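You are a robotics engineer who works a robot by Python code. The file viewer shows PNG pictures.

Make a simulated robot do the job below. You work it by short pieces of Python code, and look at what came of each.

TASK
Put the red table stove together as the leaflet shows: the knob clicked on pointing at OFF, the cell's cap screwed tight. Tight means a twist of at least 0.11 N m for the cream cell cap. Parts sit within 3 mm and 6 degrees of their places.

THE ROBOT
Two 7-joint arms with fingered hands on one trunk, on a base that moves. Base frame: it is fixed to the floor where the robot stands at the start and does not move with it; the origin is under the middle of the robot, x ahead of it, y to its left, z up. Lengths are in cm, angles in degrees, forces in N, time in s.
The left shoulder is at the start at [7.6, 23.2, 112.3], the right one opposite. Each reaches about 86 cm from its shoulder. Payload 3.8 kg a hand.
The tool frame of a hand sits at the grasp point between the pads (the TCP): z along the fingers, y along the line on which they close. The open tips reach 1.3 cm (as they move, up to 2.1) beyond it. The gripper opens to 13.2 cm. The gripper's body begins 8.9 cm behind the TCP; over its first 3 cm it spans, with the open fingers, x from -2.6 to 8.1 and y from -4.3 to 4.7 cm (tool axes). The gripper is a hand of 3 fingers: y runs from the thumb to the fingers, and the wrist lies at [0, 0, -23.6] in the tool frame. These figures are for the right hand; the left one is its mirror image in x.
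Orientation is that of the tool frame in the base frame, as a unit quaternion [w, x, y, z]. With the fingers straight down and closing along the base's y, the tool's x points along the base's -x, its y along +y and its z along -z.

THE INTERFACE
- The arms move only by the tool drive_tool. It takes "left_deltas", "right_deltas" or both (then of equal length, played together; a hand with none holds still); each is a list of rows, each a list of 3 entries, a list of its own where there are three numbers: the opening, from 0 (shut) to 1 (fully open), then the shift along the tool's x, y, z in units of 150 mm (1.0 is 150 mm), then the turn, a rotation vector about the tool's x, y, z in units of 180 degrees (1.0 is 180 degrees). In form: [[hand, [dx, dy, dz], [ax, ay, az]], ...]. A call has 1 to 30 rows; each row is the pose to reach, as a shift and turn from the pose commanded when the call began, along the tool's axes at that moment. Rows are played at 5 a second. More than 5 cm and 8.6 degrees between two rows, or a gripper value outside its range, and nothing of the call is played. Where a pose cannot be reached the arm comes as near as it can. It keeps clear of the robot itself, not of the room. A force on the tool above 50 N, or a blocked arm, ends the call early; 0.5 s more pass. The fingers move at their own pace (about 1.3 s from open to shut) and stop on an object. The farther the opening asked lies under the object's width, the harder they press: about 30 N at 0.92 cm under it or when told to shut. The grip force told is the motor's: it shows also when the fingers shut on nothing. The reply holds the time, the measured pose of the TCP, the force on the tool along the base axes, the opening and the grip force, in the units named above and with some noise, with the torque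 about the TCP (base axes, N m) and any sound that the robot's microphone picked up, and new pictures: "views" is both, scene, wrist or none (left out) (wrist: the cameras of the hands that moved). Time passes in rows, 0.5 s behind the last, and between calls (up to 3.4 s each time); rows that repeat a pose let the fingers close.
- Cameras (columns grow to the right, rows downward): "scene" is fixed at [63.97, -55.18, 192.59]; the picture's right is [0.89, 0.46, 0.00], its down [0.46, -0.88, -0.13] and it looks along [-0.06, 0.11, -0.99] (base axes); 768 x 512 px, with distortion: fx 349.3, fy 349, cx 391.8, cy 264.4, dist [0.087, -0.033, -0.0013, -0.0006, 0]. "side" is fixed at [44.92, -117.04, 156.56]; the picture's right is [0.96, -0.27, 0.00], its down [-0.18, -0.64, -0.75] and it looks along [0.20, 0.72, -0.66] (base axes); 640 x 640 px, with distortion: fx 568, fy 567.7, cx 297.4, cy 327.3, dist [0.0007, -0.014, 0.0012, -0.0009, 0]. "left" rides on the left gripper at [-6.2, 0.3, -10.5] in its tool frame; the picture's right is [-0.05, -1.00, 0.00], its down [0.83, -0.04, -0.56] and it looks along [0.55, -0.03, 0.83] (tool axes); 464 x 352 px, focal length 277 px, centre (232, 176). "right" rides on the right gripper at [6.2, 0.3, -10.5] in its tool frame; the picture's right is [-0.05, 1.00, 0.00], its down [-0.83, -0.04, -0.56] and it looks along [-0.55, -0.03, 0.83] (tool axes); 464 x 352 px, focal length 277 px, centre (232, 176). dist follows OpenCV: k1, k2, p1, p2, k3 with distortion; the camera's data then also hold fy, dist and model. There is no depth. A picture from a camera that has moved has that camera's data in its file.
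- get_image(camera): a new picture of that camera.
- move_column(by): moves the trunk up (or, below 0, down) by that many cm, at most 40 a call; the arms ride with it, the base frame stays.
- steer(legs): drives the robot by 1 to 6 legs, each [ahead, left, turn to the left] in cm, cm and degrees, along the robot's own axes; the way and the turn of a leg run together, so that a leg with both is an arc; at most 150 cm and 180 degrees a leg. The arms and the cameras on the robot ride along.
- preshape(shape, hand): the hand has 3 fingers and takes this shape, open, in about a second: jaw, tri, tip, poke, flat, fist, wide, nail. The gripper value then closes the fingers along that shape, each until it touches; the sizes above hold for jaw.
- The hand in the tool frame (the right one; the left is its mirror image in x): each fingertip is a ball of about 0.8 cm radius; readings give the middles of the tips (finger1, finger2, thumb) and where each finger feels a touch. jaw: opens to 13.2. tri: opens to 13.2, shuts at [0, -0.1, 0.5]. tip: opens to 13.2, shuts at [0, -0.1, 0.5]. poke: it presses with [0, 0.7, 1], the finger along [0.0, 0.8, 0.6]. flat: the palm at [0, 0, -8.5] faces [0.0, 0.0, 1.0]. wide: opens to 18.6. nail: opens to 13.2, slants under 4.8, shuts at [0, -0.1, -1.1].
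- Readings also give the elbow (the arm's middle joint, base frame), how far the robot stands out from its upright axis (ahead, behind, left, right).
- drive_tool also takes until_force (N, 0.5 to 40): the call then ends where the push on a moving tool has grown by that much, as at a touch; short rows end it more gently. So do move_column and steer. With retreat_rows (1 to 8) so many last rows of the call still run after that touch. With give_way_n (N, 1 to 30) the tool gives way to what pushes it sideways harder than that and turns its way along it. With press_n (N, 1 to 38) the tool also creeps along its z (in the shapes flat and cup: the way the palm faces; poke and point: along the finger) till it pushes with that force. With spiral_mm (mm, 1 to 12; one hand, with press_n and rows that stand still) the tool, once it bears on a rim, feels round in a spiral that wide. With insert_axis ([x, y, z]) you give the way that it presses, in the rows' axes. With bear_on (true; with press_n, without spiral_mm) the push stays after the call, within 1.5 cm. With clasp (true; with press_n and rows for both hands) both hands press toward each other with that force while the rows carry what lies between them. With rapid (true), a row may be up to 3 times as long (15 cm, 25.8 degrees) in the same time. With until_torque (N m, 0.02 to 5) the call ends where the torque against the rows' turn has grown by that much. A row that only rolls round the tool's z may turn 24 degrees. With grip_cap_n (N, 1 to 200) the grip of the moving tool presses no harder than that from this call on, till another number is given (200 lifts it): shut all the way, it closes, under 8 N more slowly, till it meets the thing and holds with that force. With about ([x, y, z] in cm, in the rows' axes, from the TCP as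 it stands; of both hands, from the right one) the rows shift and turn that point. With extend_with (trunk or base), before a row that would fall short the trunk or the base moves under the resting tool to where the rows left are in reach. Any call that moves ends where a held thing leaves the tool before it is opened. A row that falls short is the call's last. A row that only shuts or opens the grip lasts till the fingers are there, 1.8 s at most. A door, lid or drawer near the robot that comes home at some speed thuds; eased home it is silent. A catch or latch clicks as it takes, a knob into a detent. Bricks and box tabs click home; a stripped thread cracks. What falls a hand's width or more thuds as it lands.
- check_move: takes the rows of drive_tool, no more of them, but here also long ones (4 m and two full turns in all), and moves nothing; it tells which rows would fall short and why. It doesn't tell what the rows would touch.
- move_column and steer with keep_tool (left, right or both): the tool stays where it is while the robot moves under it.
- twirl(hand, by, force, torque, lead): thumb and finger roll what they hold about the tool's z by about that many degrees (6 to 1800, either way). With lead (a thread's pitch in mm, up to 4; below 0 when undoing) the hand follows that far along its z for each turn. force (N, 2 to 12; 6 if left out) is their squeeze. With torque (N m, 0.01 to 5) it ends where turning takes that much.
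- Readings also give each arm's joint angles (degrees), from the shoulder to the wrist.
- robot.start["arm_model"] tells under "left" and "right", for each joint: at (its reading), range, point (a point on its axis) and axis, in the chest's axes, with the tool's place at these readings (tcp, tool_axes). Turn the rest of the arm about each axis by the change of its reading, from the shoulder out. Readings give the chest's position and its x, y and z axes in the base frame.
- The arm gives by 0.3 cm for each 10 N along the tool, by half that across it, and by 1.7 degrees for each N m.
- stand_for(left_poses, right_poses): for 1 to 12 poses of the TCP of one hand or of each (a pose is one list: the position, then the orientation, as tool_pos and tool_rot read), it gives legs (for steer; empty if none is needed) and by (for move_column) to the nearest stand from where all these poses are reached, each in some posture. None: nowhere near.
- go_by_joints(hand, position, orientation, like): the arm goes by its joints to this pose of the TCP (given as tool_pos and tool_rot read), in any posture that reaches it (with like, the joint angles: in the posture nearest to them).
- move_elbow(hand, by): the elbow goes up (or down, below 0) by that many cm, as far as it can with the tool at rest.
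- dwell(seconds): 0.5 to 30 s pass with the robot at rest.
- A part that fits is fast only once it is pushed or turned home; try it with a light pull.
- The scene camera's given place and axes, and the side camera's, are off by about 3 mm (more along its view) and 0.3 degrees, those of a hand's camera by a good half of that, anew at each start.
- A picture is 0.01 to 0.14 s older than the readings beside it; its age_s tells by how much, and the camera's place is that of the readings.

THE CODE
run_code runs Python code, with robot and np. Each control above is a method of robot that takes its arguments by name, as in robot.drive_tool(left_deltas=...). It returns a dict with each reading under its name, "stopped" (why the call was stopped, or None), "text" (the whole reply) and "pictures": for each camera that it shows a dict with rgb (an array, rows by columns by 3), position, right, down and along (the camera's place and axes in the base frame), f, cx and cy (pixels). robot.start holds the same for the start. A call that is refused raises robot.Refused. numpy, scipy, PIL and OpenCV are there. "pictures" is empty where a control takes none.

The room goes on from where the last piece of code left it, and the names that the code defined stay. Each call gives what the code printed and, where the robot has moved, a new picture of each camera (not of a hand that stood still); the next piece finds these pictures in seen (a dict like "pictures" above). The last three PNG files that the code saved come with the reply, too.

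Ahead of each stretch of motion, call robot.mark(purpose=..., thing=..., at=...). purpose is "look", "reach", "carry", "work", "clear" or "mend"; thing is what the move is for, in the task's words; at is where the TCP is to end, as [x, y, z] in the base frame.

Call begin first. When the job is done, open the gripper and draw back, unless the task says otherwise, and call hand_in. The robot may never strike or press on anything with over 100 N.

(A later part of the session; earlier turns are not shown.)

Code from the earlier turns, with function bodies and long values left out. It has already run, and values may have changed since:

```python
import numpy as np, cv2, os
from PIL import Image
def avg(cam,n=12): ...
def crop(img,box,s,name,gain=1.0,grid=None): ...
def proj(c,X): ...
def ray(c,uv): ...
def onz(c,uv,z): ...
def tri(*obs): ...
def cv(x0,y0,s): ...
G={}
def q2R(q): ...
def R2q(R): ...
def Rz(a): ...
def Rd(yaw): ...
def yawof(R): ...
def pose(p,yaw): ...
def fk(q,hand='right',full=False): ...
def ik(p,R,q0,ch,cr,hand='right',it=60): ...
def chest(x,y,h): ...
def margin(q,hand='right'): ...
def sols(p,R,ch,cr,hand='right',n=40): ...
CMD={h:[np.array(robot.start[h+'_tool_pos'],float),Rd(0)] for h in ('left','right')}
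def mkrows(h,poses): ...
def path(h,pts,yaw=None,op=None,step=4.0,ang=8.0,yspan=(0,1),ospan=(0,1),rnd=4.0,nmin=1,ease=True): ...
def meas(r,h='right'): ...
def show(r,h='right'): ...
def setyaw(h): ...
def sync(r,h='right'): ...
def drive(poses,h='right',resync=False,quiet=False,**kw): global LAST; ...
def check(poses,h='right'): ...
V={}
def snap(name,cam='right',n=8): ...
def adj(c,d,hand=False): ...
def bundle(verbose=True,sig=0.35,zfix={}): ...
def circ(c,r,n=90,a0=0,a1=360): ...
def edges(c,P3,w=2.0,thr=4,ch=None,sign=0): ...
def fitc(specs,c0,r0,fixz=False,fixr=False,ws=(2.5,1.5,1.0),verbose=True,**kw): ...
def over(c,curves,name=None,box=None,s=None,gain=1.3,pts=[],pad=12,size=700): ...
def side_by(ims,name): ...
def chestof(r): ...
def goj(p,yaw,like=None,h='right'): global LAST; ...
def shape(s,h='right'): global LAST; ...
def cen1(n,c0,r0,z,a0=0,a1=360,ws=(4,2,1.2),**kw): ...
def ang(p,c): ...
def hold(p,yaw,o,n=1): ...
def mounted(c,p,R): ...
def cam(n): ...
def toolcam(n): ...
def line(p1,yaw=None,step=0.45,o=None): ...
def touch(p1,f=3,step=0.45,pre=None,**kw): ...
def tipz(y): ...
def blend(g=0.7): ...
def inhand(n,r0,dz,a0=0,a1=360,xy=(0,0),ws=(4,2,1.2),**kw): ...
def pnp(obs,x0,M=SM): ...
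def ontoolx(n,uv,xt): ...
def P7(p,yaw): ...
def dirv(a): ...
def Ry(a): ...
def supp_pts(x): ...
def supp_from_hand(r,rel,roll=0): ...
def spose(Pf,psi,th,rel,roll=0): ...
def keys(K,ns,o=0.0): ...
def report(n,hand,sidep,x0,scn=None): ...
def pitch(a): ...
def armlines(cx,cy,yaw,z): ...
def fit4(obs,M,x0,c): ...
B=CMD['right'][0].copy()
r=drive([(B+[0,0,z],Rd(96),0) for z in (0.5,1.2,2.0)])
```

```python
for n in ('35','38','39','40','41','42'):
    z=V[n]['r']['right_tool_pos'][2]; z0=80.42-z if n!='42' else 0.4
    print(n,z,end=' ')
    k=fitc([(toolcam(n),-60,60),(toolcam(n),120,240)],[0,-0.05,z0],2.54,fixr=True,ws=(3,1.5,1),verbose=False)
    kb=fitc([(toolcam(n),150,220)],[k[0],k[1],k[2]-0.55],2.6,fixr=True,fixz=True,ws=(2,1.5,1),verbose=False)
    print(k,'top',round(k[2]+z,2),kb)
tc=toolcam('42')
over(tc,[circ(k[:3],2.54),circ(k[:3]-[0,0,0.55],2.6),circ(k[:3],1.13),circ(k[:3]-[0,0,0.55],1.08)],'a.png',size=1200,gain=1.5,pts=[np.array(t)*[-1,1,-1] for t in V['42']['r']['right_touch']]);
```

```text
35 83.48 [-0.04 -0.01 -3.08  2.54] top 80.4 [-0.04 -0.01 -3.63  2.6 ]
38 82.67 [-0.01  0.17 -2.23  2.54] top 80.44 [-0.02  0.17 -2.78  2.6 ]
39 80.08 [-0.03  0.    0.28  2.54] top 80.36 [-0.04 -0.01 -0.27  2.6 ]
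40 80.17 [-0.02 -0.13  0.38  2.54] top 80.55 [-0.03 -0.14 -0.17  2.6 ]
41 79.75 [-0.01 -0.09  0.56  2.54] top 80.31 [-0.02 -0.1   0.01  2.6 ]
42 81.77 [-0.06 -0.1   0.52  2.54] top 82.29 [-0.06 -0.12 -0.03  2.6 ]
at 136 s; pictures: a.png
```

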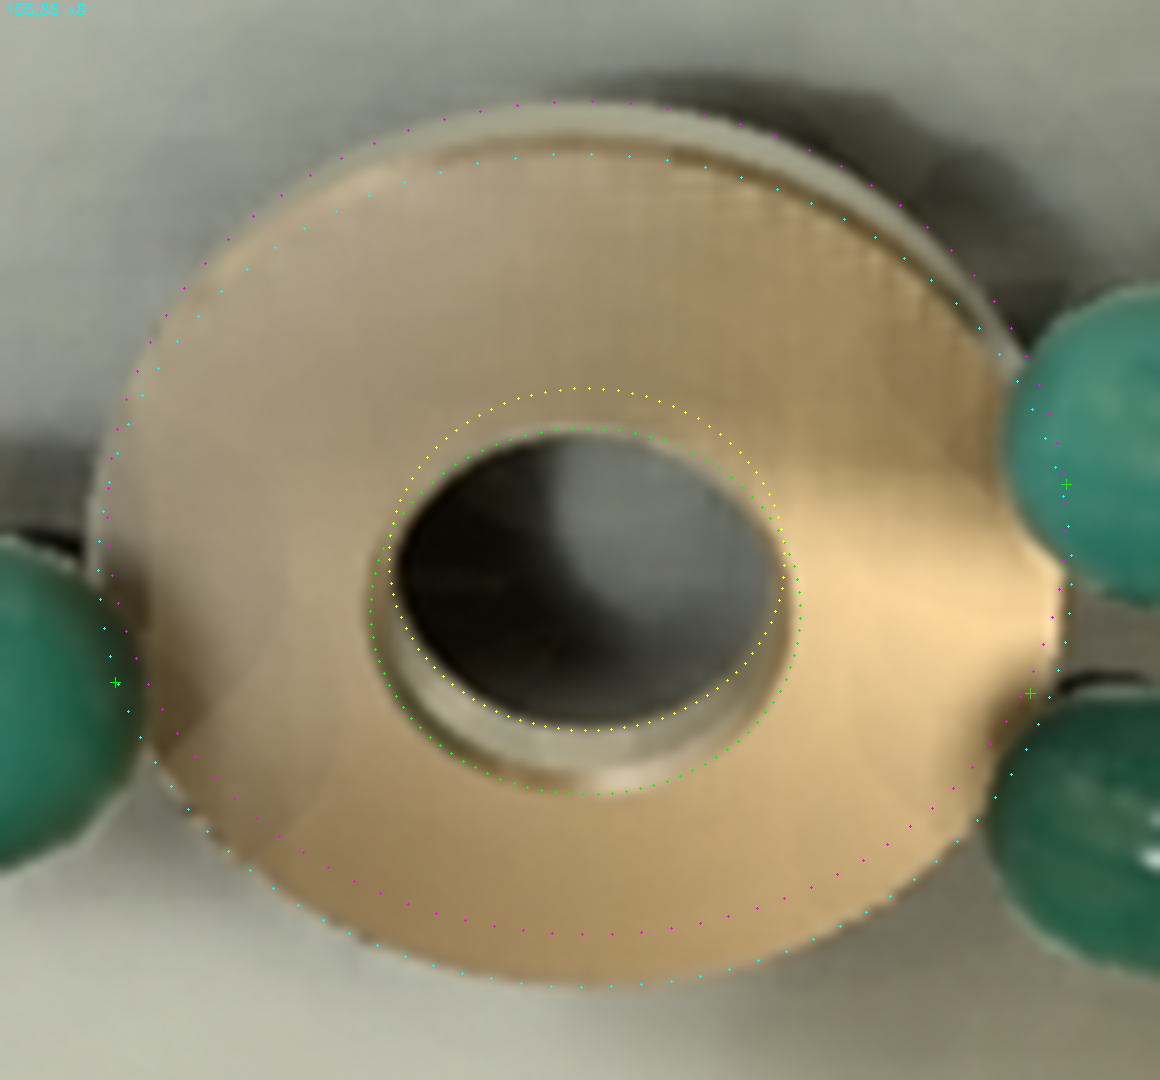

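```python
p0=CMD['right'][0].copy(); ST=G['boss'].copy(); print(G['boss'],G['stemtop'],G['tube'])
pl=path('right',[[p0[0]+1,p0[1]-1,90],[58,-47,97.5],[60.5,-70,97.5],[ST[0],ST[1],96],[ST[0],ST[1],89.8]],yaw=50,yspan=(0.15,0.85),rnd=7,step=3.0)
print(len(pl))
r=drive(pl)
c=snap('43'); c43=cam('43'); V['SD43']=avg('side',6)
over(c43,[circ(ST,1.0)],'a.png',box=(110,40,370,240),s=5,gain=1.4,pts=[G['stemtop']]); crop(V['SD43']['f32'],(310,470,410,560),10,'b.png',1.3);
```

```text
[ 62.61 -82.5   87.83] [ 62.67 -82.32  88.98] [ 74.54 -81.09  88.1 ]
25
t 141.8 stop None | pos [ 62.62 -82.48  89.78] yaw 50.1 zaxis [0.06 0.15] | dev [ 0.01  0.02 -0.02] | F [-0.1, 0.7, 0.0] T [0.03, 0.03, 0.02] | w 4.39 grip 7.0
   q [133.7, 127.2, -119.0, 85.7, -80.8, 84.3, 32.3] tips [[1.23, 2.74, -1.12], [-1.2, 2.83, -1.0], [-0.07, -3.14, -1.08]]
   > right_touch: [[0.6, 2.26, -0.34], [-0.72, 2.31, -0.33], [-0.44, -2.67, -0.27]]
   > right joints allow a turn about the tool's z of: [140.0, -200.0]
   > stops so far: 1
at 142 s; pictures: scene, right, side, a.png, b.png
```

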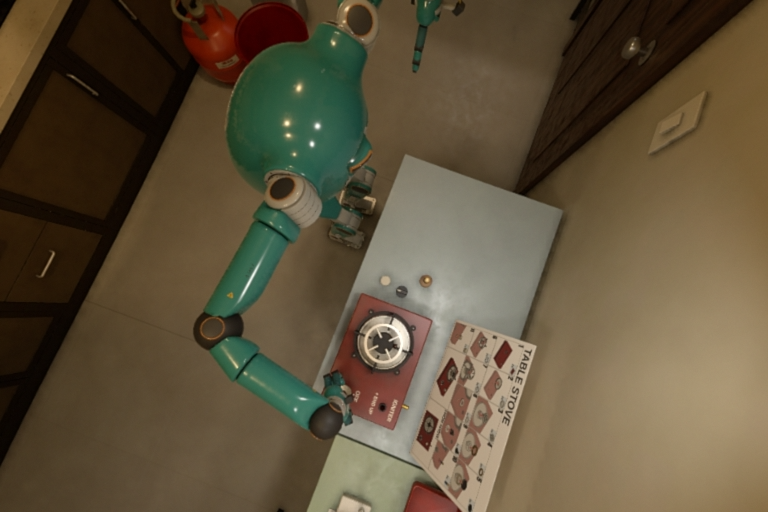

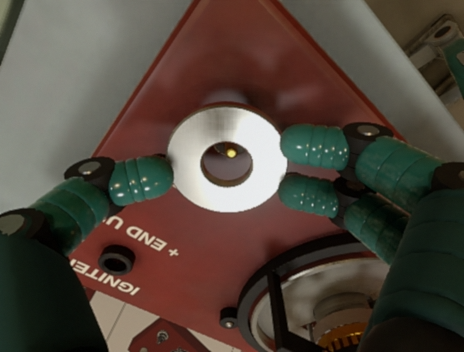

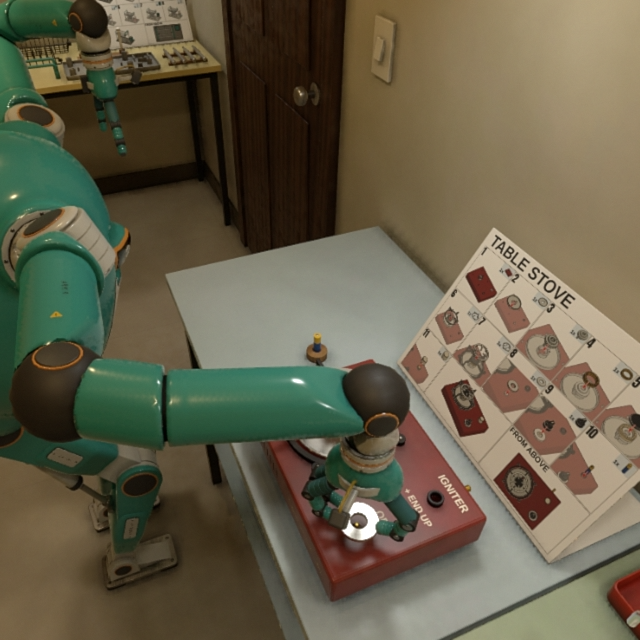

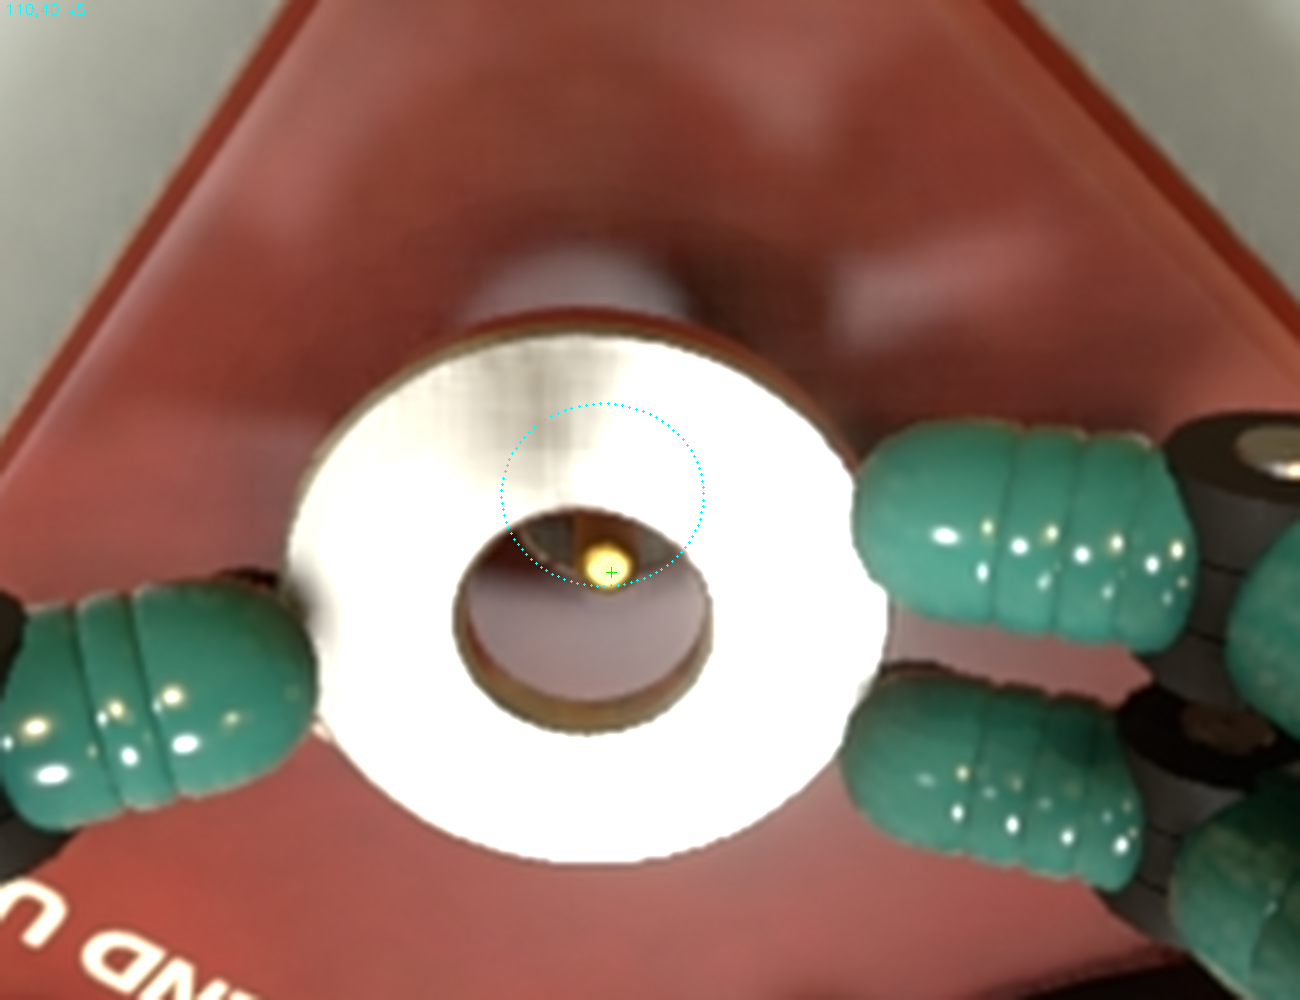

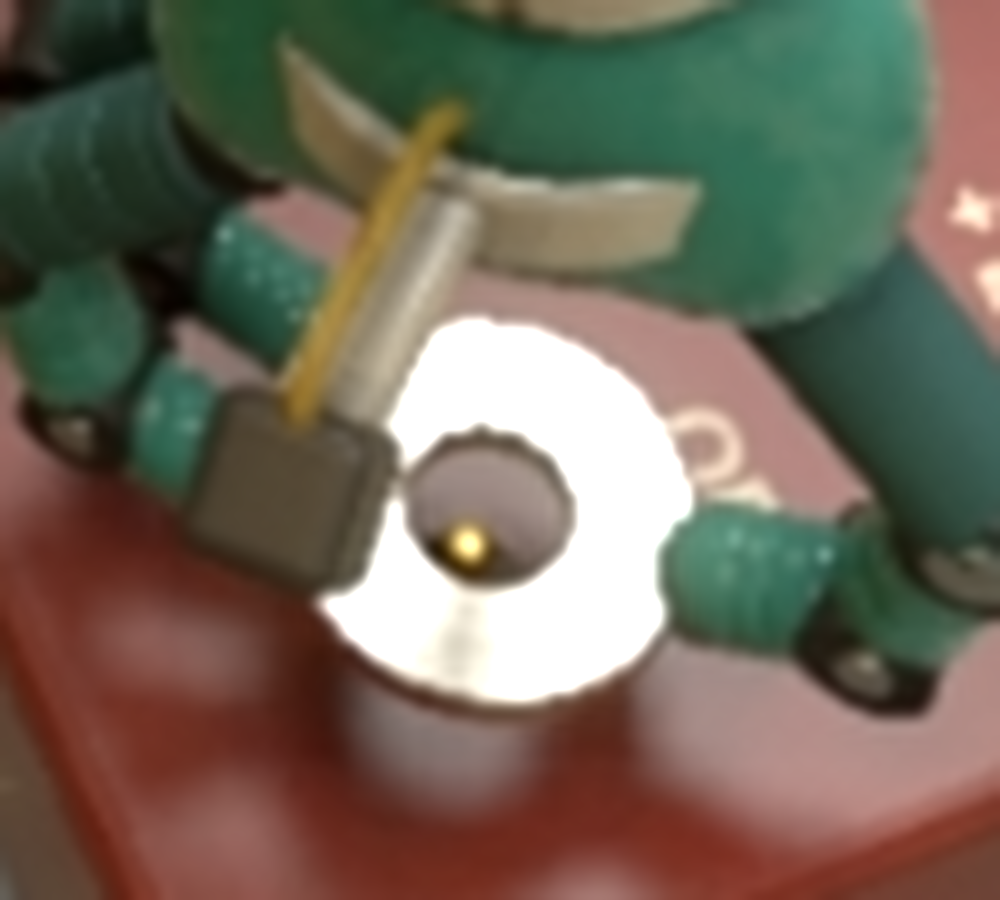

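```python
c=cam('43'); s=cam('SD43')
p,Rm=meas(V['43']['r']); print(p)
print([k for k in G.keys()])
bz=p+np.array([0,0,0.5])
im1=over(c,[circ(bz,2.55),circ(bz,1.1),circ([62.61,-82.5,87.83],1.0),circ([62.67,-82.32,88.98],0.27,20)],box=(160,100,300,230),s=5,gain=1.3)
im2=crop(V['43']['rgb'],(160,100,300,230),5,'t.png',gain=1.3,grid=10)
side_by([im1,im2],'a.png')
im1=over(s,[circ(bz,2.55),circ(bz,1.1),circ([62.61,-82.5,87.83],1.0),circ([62.67,-82.32,88.98],0.27,20)],box=(330,500,385,555),s=12,gain=1.3)
im2=crop(V['SD43']['rgb'],(330,500,385,555),12,'t.png',gain=1.3,grid=10)
side_by([im1,im2],'b.png')
Image.fromarray(V['43']['rgb']).resize((928,704)).save('c.png')
```

```text
[ 62.62 -82.48  89.78]
['blackcap', 'bezel', 'reducer', 'crown', 'burner', 'celltop', 'capcream', 'knobmark', 'trayhole', 'traynotch', 'eyeA', 'eyeB', 'eyeC', 'eyeD', 'armtip1', 'armtip2', 'armtip3', 'armtip4', 'armout3', 'armout4', 'pin1', 'pin2', 'pin3', 'pin4', 'collar', 'electrode', 'stemtop', 'boss', 'tube', 'off', 'plus', 'c1', 'c2', 'c3', 'c4', 'tablec', 'tablec2', 'tipN', 'outF', 'spS', 'spE', 'spW', 'spN']
at 142 s; pictures: t.png, b.png, c.png
```

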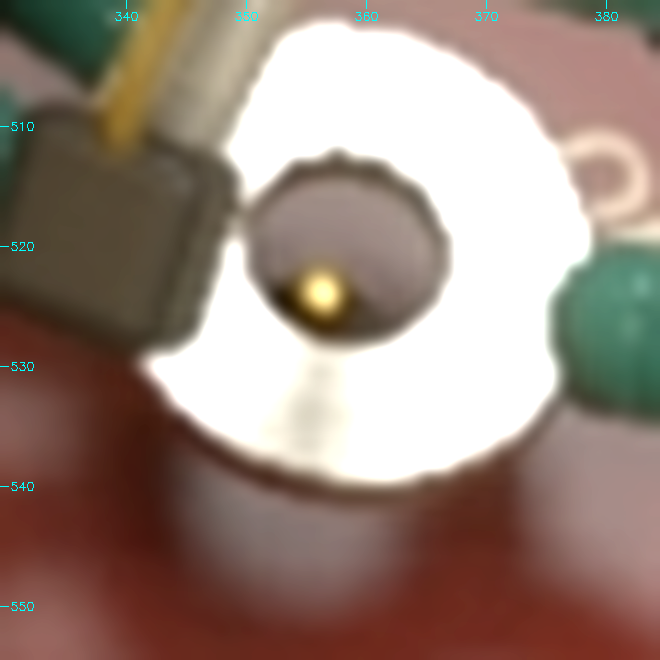

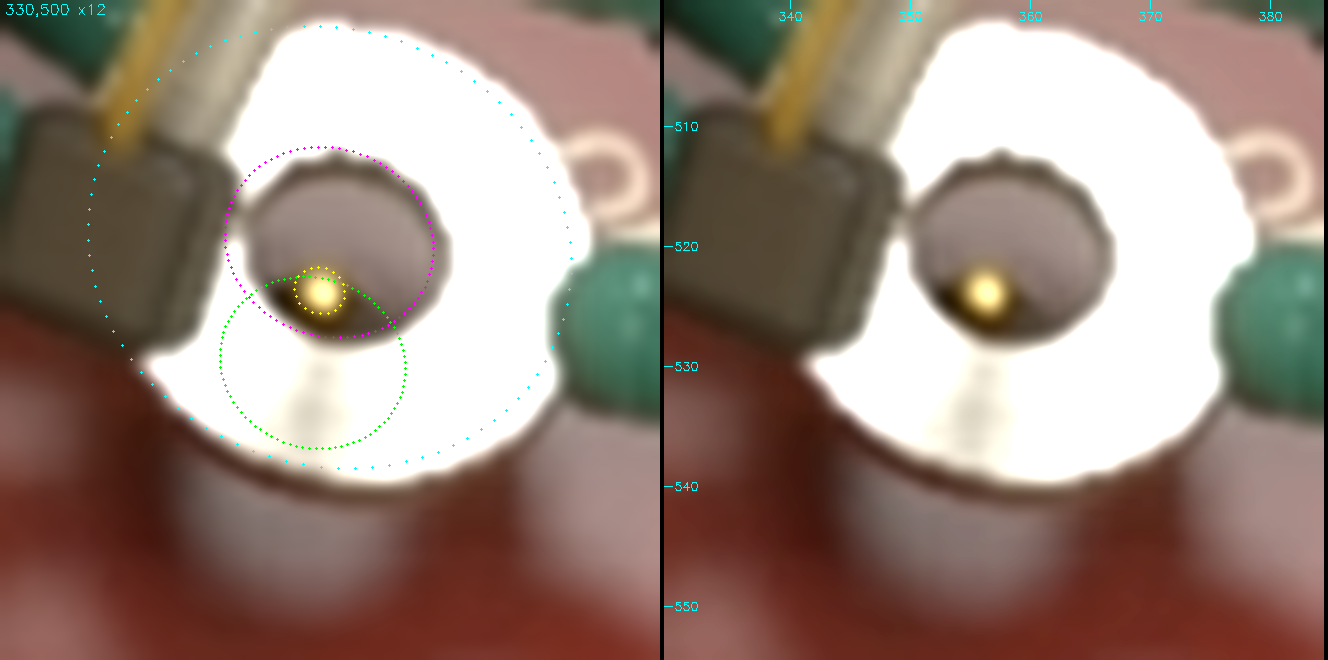

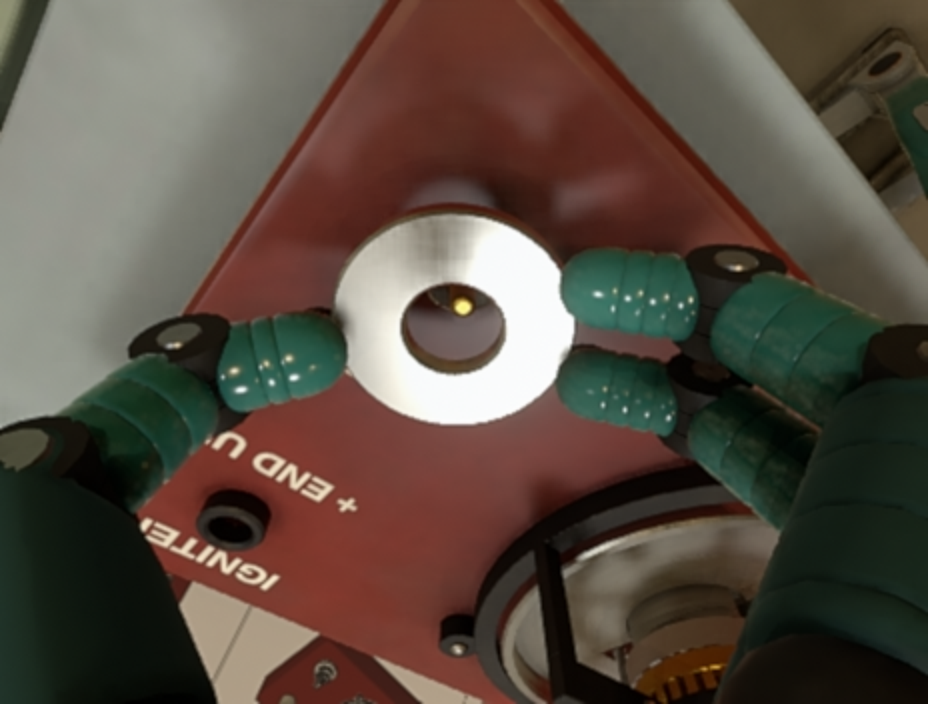

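```python
c=cam('43'); s=cam('SD43')
def blob(c,uv,w=4):
    u,v=int(round(uv[0])),int(round(uv[1])); im=c['f32'][v-w:v+w+1,u-w:u+w+1]
    k=np.clip(im[...,0]-im[...,2]*0-np.percentile(im[...,0],75),0,None)**2
    yy,xx=np.mgrid[v-w:v+w+1,u-w:u+w+1]; return np.array([(k*xx).sum(),(k*yy).sum()])/k.sum()
a=blob(c,(231,153),7); b=blob(s,(356,524),4); print(a,b)
st,e=tri((c,a),(s,b)); print('stem',st,e)
x=fitc([(c,0,360),(s,0,360)],[62.72,-82.6,90.3],1.1,ws=(3,2,1.2))
x1=fitc([(c,0,360)],x[:3],x[3],fixz=True,ws=(3,2,1.2))
x2=fitc([(s,0,360)],x[:3],x[3],fixz=True,ws=(2,1.2))
print(onz(c,a,88.98),onz(s,b,88.98))
im1=over(c,[circ(x[:3],2.55),circ(x[:3],x[3])],box=(160,100,300,230),s=5,gain=1.0)
im2=over(s,[circ(x[:3],2.55),circ(x[:3],x[3])],box=(330,500,385,555),s=12,gain=1.0)
side_by([im1,im2],'a.png')
```

```text
[231.07 153.19] [353.8  526.34]
stem [ 61.82 -83.33  90.9 ] [0.15, 0.15]
circle [ 62.76 -82.58  90.18   1.13] n 177 med 0.21
circle [ 62.76 -82.58  90.18   1.13] n 90 med 0.16
circle [ 62.8  -82.55  90.18   1.11] n 85 med 0.1
[ 62.67 -82.4   88.98] [ 62.22 -82.5   88.98]
at 142 s; pictures: a.png
```

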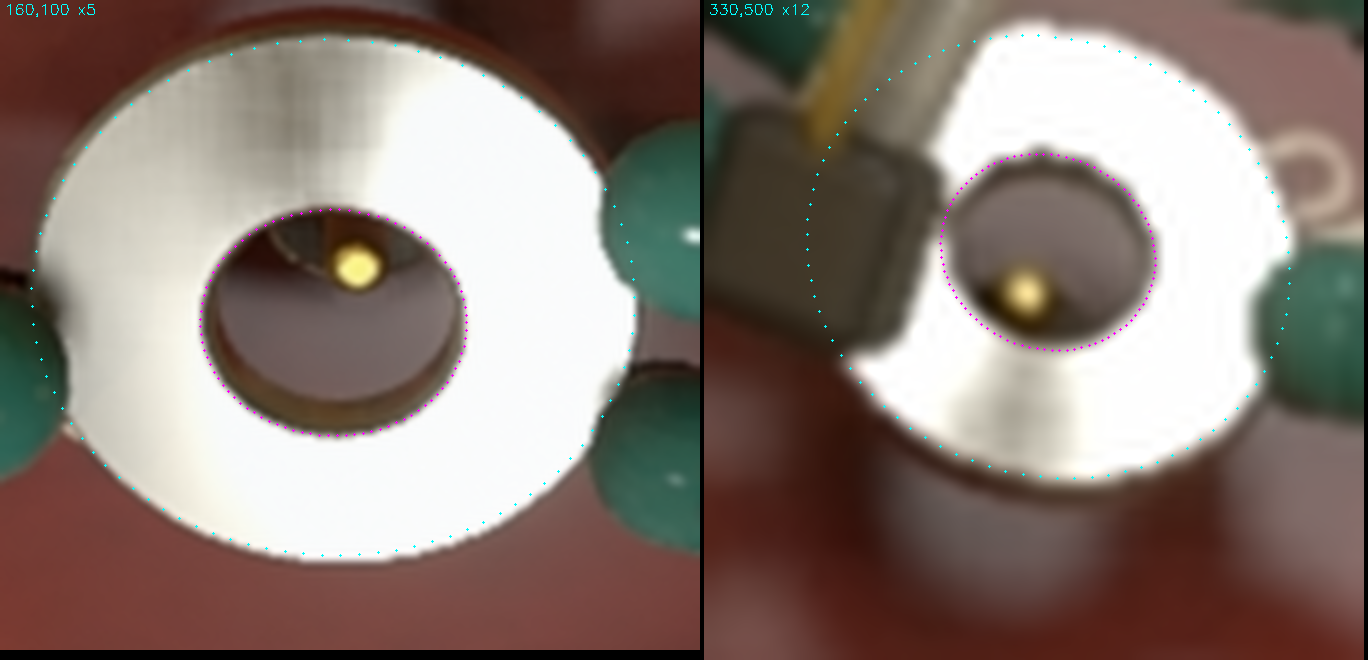

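```python
st,e=tri((c,a),(s,(356.3,523.8))); print('stem',st,e)
def gam(img,g=0.55): return (255*(img/255.)**g).astype(np.uint8)
cc=dict(c); cc['f32']=gam(c['f32']).astype(np.float32)
im1=over(cc,[circ([62.61,-82.5,87.83],1.0)],box=(200,130,260,190),s=11,gain=1.0)
im2=over(cc,[circ([62.67,-82.4,87.83],1.0)],box=(200,130,260,190),s=11,gain=1.0)
side_by([im1,im2],'a.png')
ims=[]
for n in V:
    try:
        k=cam(n)
        uv=proj(k,[62.65,-82.4,88])[0]; H,W=k['f32'].shape[:2]
        d=np.linalg.norm(k['position']-[62.65,-82.4,88])
        if 10<uv[0]<W-10 and 10<uv[1]<H-10 and (np.array([62.65,-82.4,88])-k['position'])@k['along']>0: print(n,uv.round(0),d.round(1))
    except Exception as ex: pass
print(G['stemtop'],G['boss'],G['tube'],G['off'])
```

```text
stem [ 62.43 -82.65  89.68] [0.05, 0.05]
SC [343. 391.] 107.9
SD [356. 529.] 78.6
SD5 [356. 529.] 78.6
SD7 [356. 529.] 78.6
SD8 [356. 529.] 78.6
SD12 [356. 529.] 78.6
SD14 [356. 529.] 78.6
SC14 [343. 391.] 107.9
SD18 [356. 529.] 78.6
SC18 [343. 391.] 107.9
SD20 [356. 529.] 78.6
SD21 [356. 529.] 78.6
SD22 [356. 529.] 78.6
SC22 [343. 391.] 107.9
SD24 [356. 529.] 78.6
SD25 [356. 529.] 78.6
SD26 [356. 529.] 78.6
SC26 [343. 391.] 107.9
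SD27 [356. 529.] 78.6
SC27 [343. 391.] 107.9
SD28 [356. 529.] 78.6
SC28 [343. 391.] 107.9
SD29 [356. 529.] 78.6
SC29 [343. 391.] 107.9
SD30 [356. 529.] 78.6
SC30 [343. 391.] 107.9
SD31 [356. 529.] 78.6
SC31 [343. 391.] 107.9
SD33 [356. 529.] 78.6
SD34 [356. 529.] 78.6
SD35 [356. 529.] 78.6
SC35 [343. 391.] 107.9
SD38 [356. 529.] 78.6
SD42 [356. 529.] 78.6
43 [231. 143.] 13.7
SD43 [356. 529.] 78.6
[ 62.67 -82.32  88.98] [ 62.61 -82.5   87.83] [ 74.54 -81.09  88.1 ] [ 65.55 -81.87  87.03]
at 142 s; pictures: a.png
```

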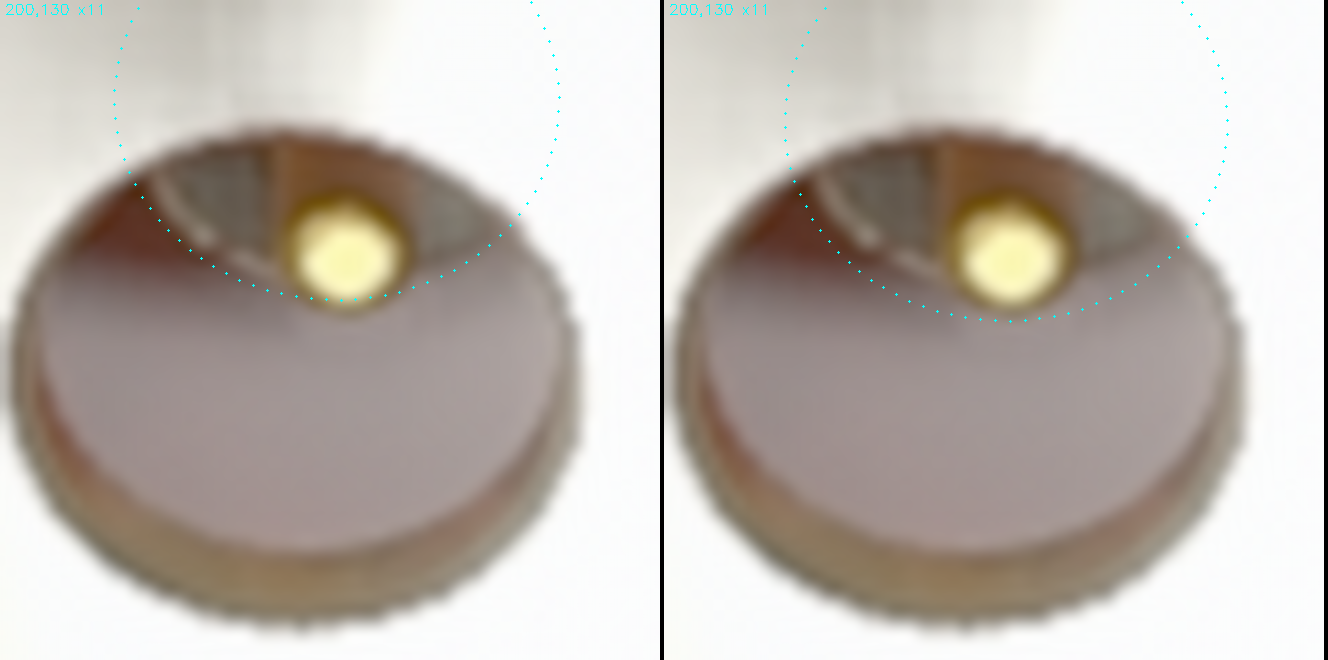

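```python
robot.mark(purpose='carry',thing='bezel washer',at=[62.46,-82.43,87.35])
r=drive([(np.array([62.5,-82.45,89.3]),Rd(50),0),(np.array([62.46,-82.43,88.7]),Rd(50),0),(np.array([62.46,-82.43,88.25]),Rd(50),0)])
snap('44'); V['SD44']=avg('side',8)
c=cam('44'); s=cam('SD44'); p,_=meas(r)
x=fitc([(c,0,360),(s,0,360)],p+[0.14,-0.1,0.4],1.13,ws=(3,2,1.2))
cc=dict(c); cc['f32']=gam(c['f32']).astype(np.float32)
ss=dict(s); ss['f32']=gam(s['f32']).astype(np.float32)
im1=over(cc,[circ([62.61,-82.5,87.83],1.0),circ(x[:3],x[3])],box=(197,135,257,195),s=11,gain=1.0)
im2=over(ss,[circ([62.61,-82.5,87.83],1.0),circ(x[:3],x[3])],box=(341,512,371,542),s=22,gain=1.0)
side_by([im1,im2],'a.png')
```

```text
t 142.8 stop None | pos [ 62.4  -82.48  88.24] yaw 50.1 zaxis [-0.05  0.1 ] | dev [-0.06 -0.05 -0.01] | F [-0.7, -0.2, -0.2] T [0.0, -0.02, 0.01] | w 4.39 grip 6.8
   q [135.7, 127.4, -123.3, 86.1, -81.4, 82.0, 32.5] tips [[1.23, 2.74, -1.12], [-1.2, 2.83, -1.0], [-0.07, -3.14, -1.08]]
   > right_touch: [[0.73, 2.32, -0.34], [-0.76, 2.32, -0.34], [-0.39, -2.7, -0.34]]
   > right joints allow a turn about the tool's z of: [140.0, -200.0]
   > stops so far: 1
circle [ 62.54 -82.57  88.6    1.14] n 179 med 0.2
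at 143 s; pictures: scene, right, side, a.png
```

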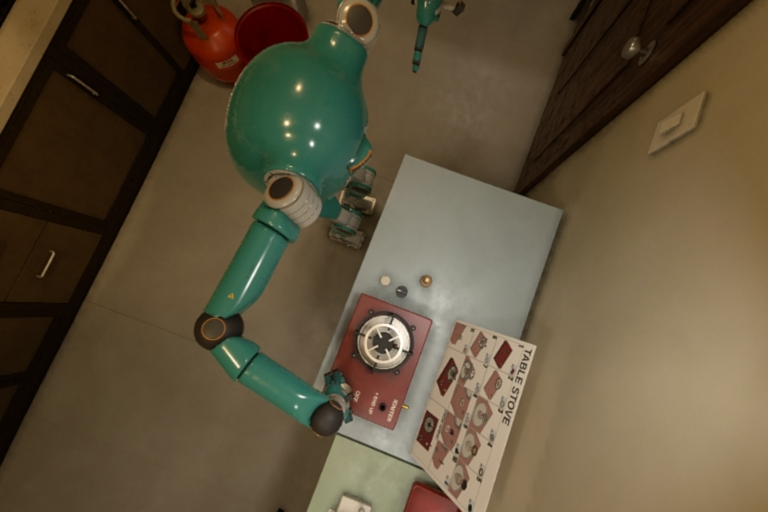

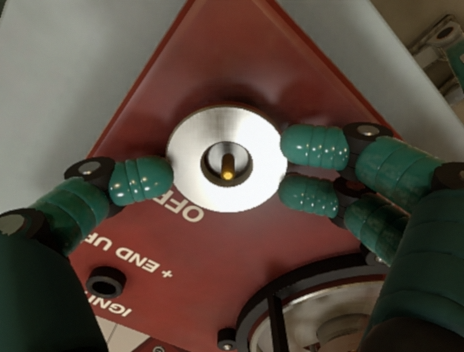

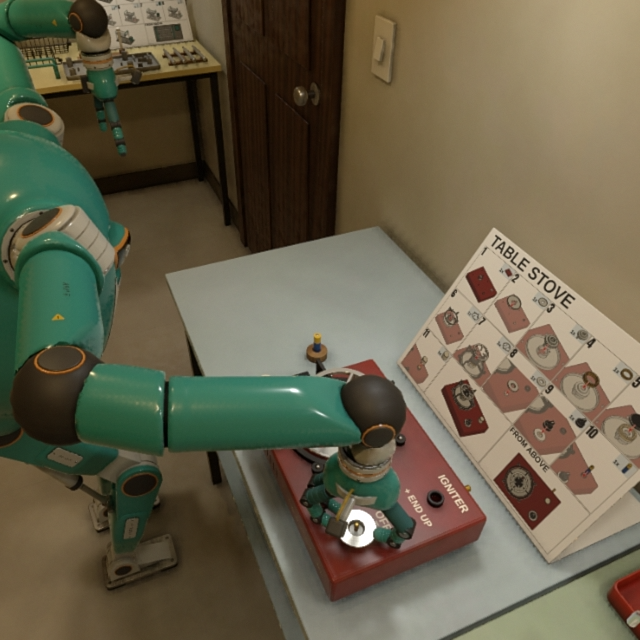

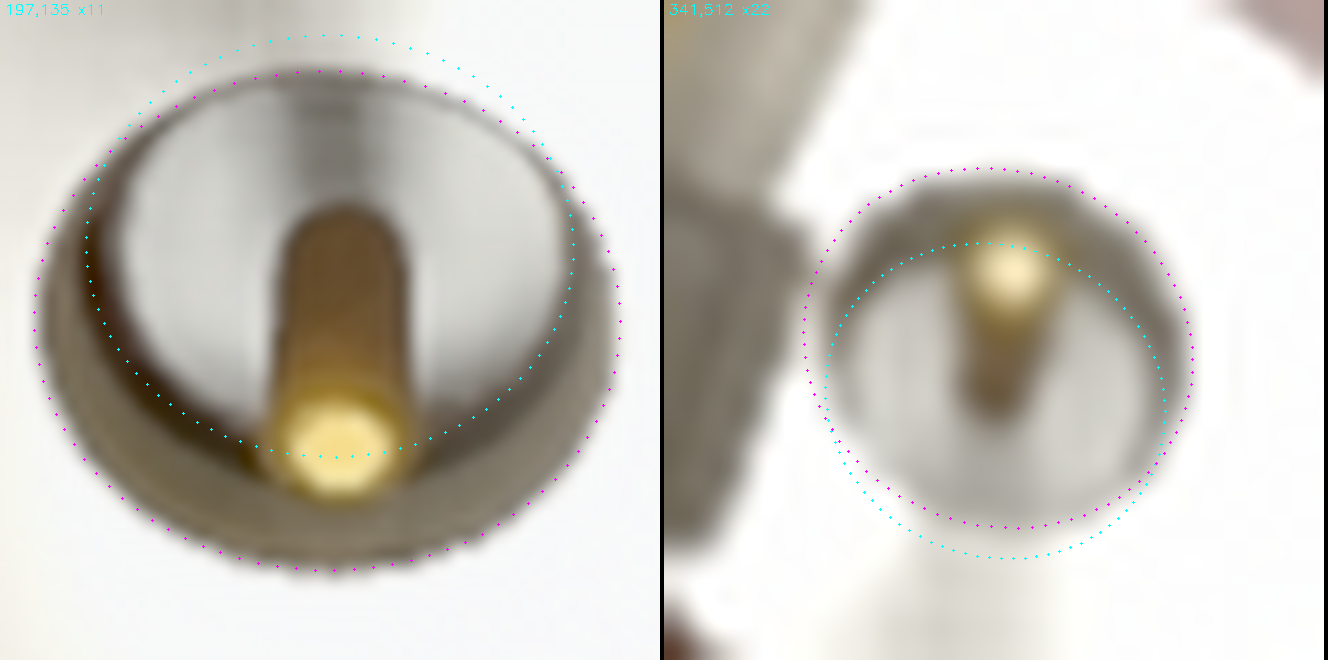

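```python
r=touch([62.44,-82.39,87.0],f=2.5,step=0.3)
snap('45'); V['SD45']=avg('side',8)
c=cam('45'); s=cam('SD45'); p,_=meas(r)
x=fitc([(c,0,360),(s,0,360)],p+[0.14,-0.1,0.4],1.13,ws=(3,2,1.2))
im1=over(c,[circ(x[:3],x[3])],box=(150,95,310,235),s=5,gain=1.0)
im2=over(s,[circ(x[:3],x[3])],box=(326,500,386,560),s=11,gain=1.0)
side_by([im1,im2],'a.png')
```

```text
t 144.1 stop stopped in row 4 (right hand): the force on the tool changed by as much as was asked; the commanded pose now lies on the row's line, as far along as the tool got | pos [ 62.51 -82.47  87.74] yaw 50.1 zaxis [0.06 0.15] | dev [ 0.07 -0.08  0.74] | F [-0.1, 0.3, 0.4] T [0.02, -0.01, 0.02] | w 4.42 grip 7.2
   q [135.2, 127.2, -124.0, 86.2, -81.1, 80.8, 32.5] tips [[1.2, 2.77, -1.0], [-1.2, 2.83, -1.0], [0.04, -3.24, -1.22]]
   > right_touch: [[0.73, 2.26, -0.3], [-0.67, 2.39, -0.24], [-0.3, -2.74, -0.29]]
   > right joints allow a turn about the tool's z of: [140.0, -200.0]
   > stops so far: 1
   > stopped in row 4 (right hand): the force on the tool changed by as much as was asked; the commanded pose now lies on the row's line, as far along as the tool got
circle [ 62.53 -82.65  88.37   1.11] n 176 med 0.17
at 144 s; pictures: scene, right, side, a.png
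```

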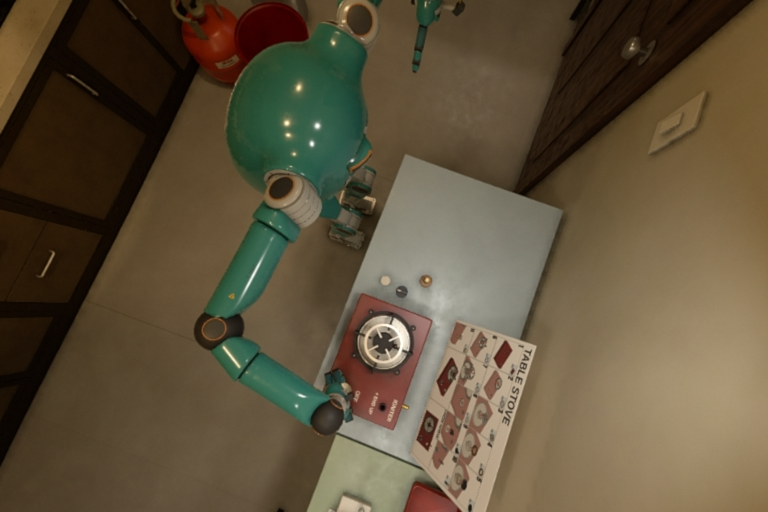

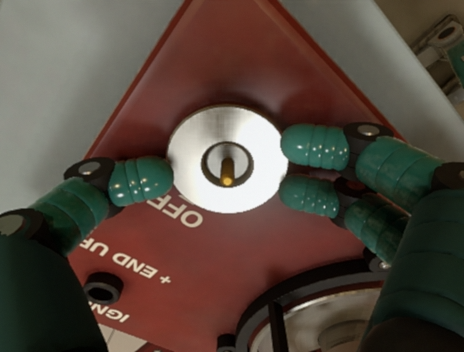

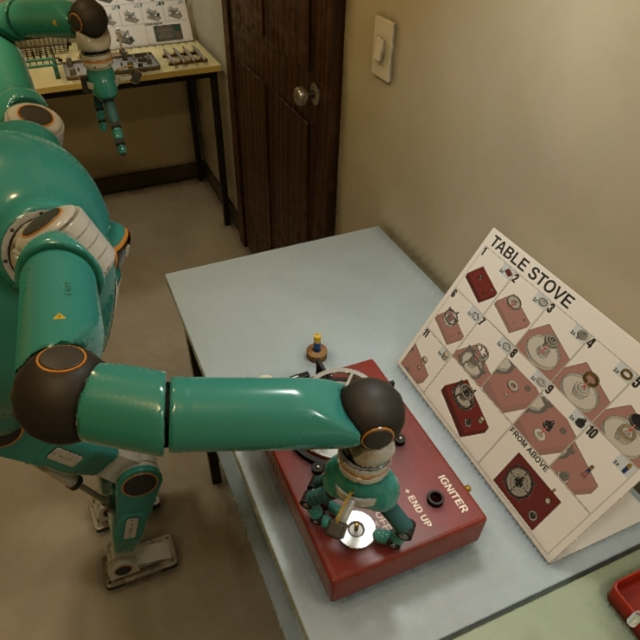

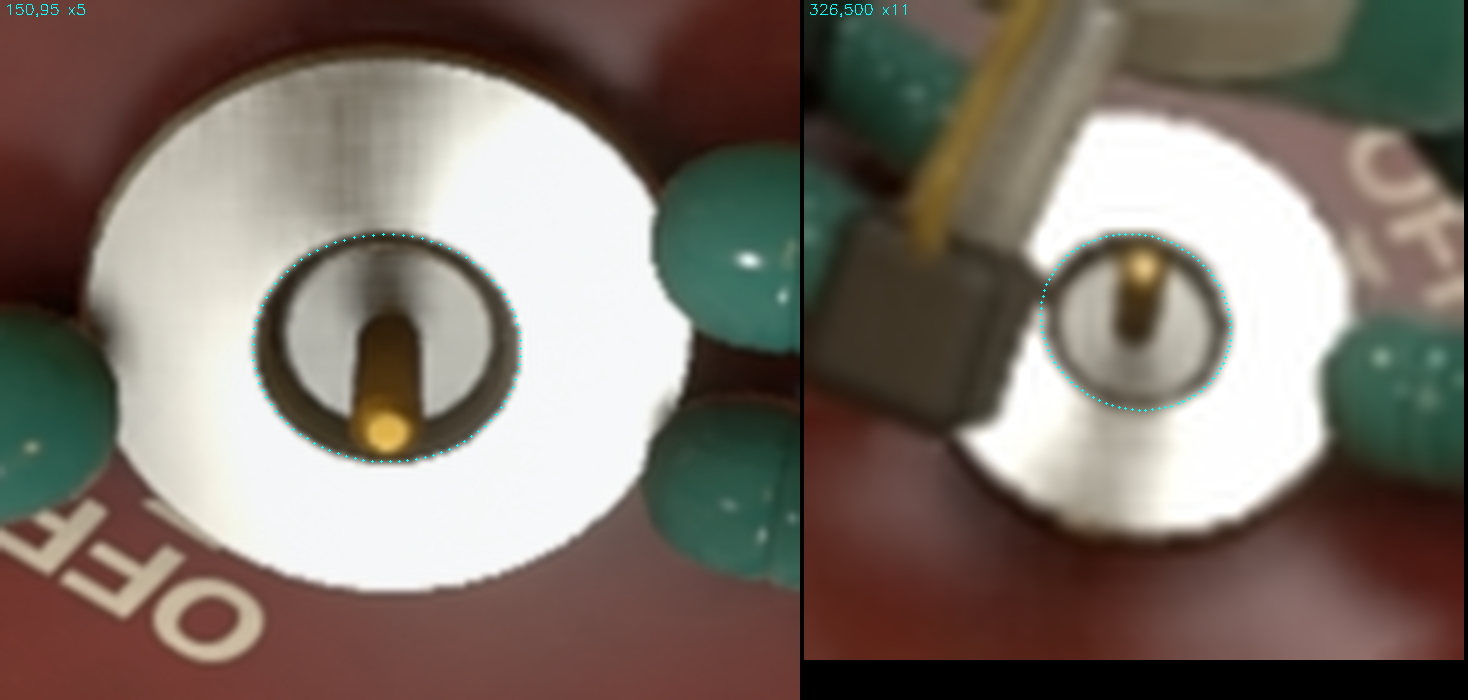

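```python
p0=CMD['right'][0].copy(); print(p0)
d=np.r_[dirv(50)[:2],0]*0.15
pre=[(p0+d+[0,0,0.08],Rd(50),0)]
r=touch(np.r_[(p0+d)[:2],86.95],f=3,step=0.2,pre=pre)
print(r['text'][:600])
snap('46'); V['SD46']=avg('side',8)
c=cam('46'); s=cam('SD46'); p,_=meas(r)
x=fitc([(c,0,360),(s,0,360)],p+[0.14,-0.1,0.45],1.13,ws=(3,2,1.2),fixz=True)
im1=over(c,[circ(x[:3],x[3])],box=(150,95,310,235),s=5,gain=1.0)
im2=over(s,[circ(x[:3],x[3])],box=(326,500,386,560),s=11,gain=1.0)
side_by([im1,im2],'a.png')
```

```text
[ 62.45 -82.41  87.74]
t 145.7 stop stopped in row 6 (right hand): the force on the tool changed by as much as was asked; the commanded pose now lies on the row's line, as far along as the tool got | pos [ 62.36 -82.38  87.48] yaw 50.1 zaxis [0.06 0.15] | dev [-0.19 -0.08  0.53] | F [0.1, -1.0, 0.5] T [-0.01, 0.01, 0.02] | w 4.42 grip 7.0
   q [134.8, 127.0, -124.2, 86.3, -80.8, 80.2, 32.6] tips [[1.2, 2.77, -1.0], [-1.21, 2.83, -1.07], [0.04, -3.24, -1.22]]
   > right_touch: [[0.64, 2.29, -0.29], [-0.73, 2.46, -0.29], [-0.2, -2.73, -0.38]]
   > right joints allow a turn about the tool's z of: [140.0, -200.0]
   > stops so far: 1
   > stopped in row 6 (right hand): the force on the tool changed by as much as was asked; the commanded pose now lies on the row's line, as far along as the tool got
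time_s: 145.7
left_tool_pos: [39.06, 11.35, 105.04]
left_tool_rot: [0.0, -0.084, 0.997, -0.001]
left_contact_force: [0.5, 0.4, -0.6]
left_wrist_torque: [0.02, -0.03, 0.01]
left_width: 13.19
left_finger_force: 0.2
left_shape: jaw
left_fingertips: [[-1.14, 7.35, 0.56], [1.29, 7.41, 0.5], [-0.01, -7.53, 0.38]]
left_joint angles: [94.8, 122.1, -31.1, 143.4, -43.3, 96.1, -33.5]
left_elbow: [17.82, 31.76, 123.28]
right_tool_pos: [62.36, -82.38, 87.48]
right_tool_rot: [0.001, -0.423, 0.906, 0.001]
right_contact_force: [0.1, -1.0, 0.5]
right_wrist_torque: [-0.01, 0.01, 0.02]
right_width: 4.42
right_fi
circle [ 62.47 -82.47  87.93   1.13] n 163 med 0.18
at 146 s; pictures: scene, side, a.png
```

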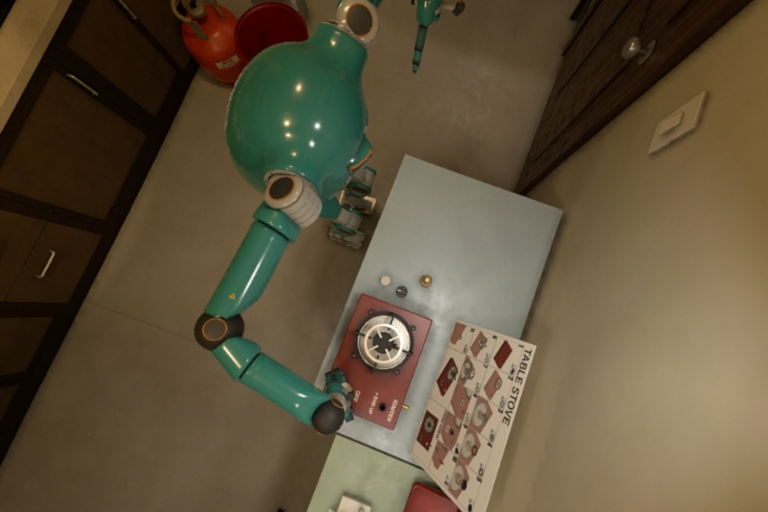

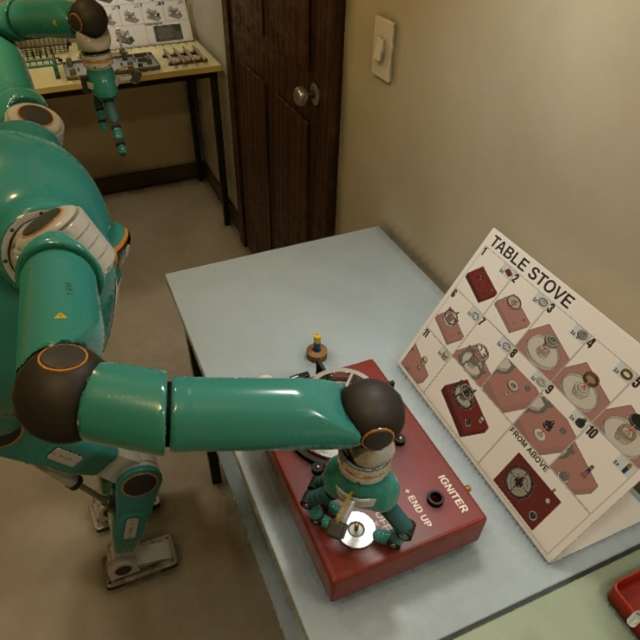

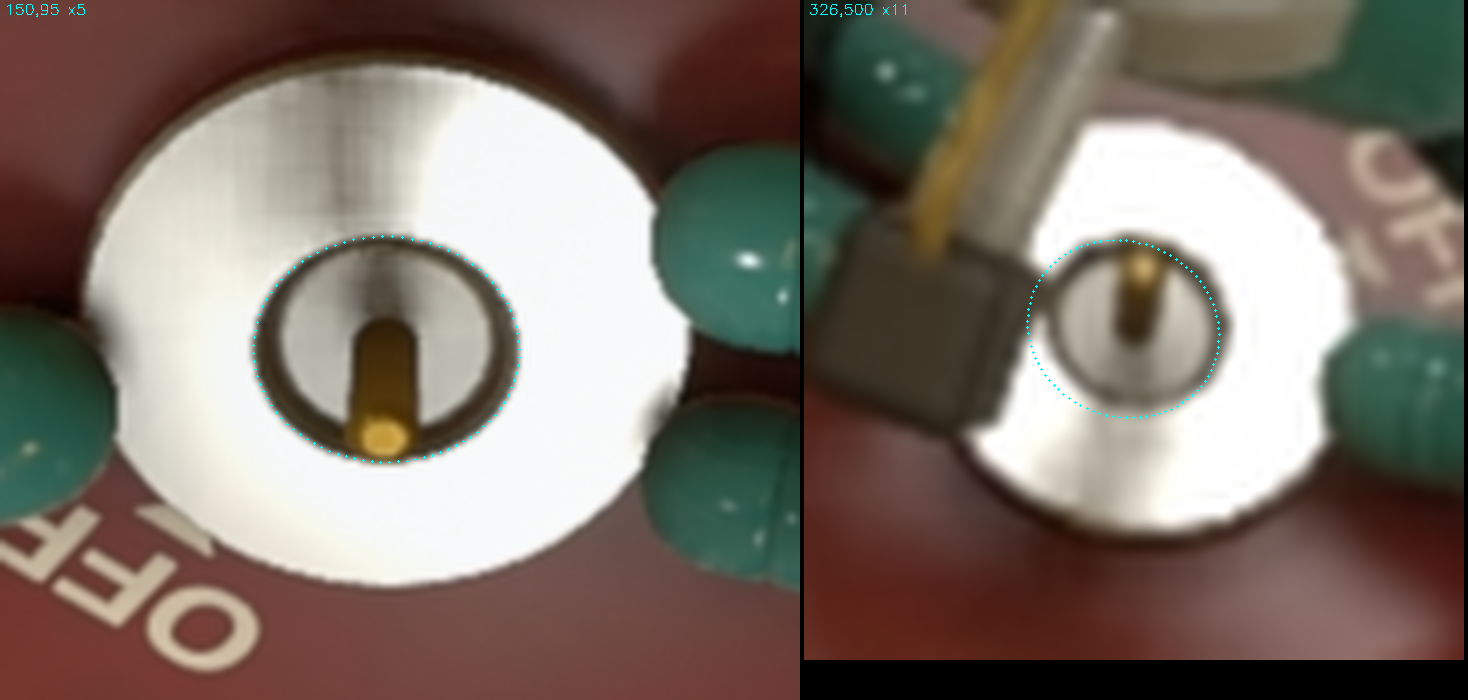

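```python
K=np.array([64.4,-49.15,81.5])
L=[]
for n in V:
    try:
        k=cam(n)
        uv=proj(k,K)[0]; H,W=k['f32'].shape[:2]
        d=np.linalg.norm(k['position']-K)
        if 10<uv[0]<W-10 and 10<uv[1]<H-10 and (K-k['position'])@k['along']>0 and not n.startswith('S'): print(n,uv.round(0),d.round(1),k['position'].round(0)); L.append(n)
    except Exception as ex: pass
ims=[]
for n in L:
    k=cam(n); kk=dict(k); kk['f32']=gam(k['f32'],0.6).astype(np.float32)
    uv=proj(k,K)[0]; d=(K-k['position'])@k['along']; w=int(277*3.2/d)
    box=(max(0,int(uv[0]-w)),max(0,int(uv[1]-w)),min(464,int(uv[0]+w)),min(352,int(uv[1]+w)))
    im=over(kk,[K[None]],box=box,s=6,gain=1.0)
    im=cv2.resize(im,(260,260)); cv2.putText(im,n,(4,250),0,0.6,(255,255,0),2); ims.append(im)
while len(ims)%6: ims.append(np.zeros((260,260,3),np.uint8))
Image.fromarray(np.vstack([np.hstack(ims[i:i+6]) for i in range(0,len(ims),6)])).save('a.png')
```

```text
0 [175. 263.] 59.6 [ 19. -35. 118.]
1 [248. 147.] 41.5 [ 45. -54. 118.]
8 [450.  51.] 26.8 [ 60. -65. 103.]
12 [448.  77.] 27.1 [ 60. -65. 103.]
16 [439.  73.] 27.7 [ 60. -65. 104.]
17 [451.  76.] 26.6 [ 60. -65. 102.]
20 [430.  68.] 28.5 [ 60. -65. 105.]
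21 [442.  73.] 26.9 [ 60. -65. 103.]
26 [238. 250.] 38.5 [ 67. -69. 114.]
27 [236. 255.] 36.8 [ 68. -77. 105.]
28 [232. 251.] 36.3 [ 68. -76. 105.]
29 [226. 250.] 35.7 [ 69. -76. 105.]
30 [231. 262.] 35.1 [ 68. -76. 103.]
33 [343. 178.] 31.6 [ 62. -69. 106.]
34 [351. 184.] 30.9 [ 62. -70. 104.]
43 [409. 308.] 42.7 [ 58. -87. 100.]
44 [414. 321.] 42.1 [ 58. -87.  99.]
45 [418. 325.] 41.8 [ 58. -87.  98.]
46 [417. 327.] 41.7 [ 58. -87.  98.]
at 146 s; pictures: a.png
```

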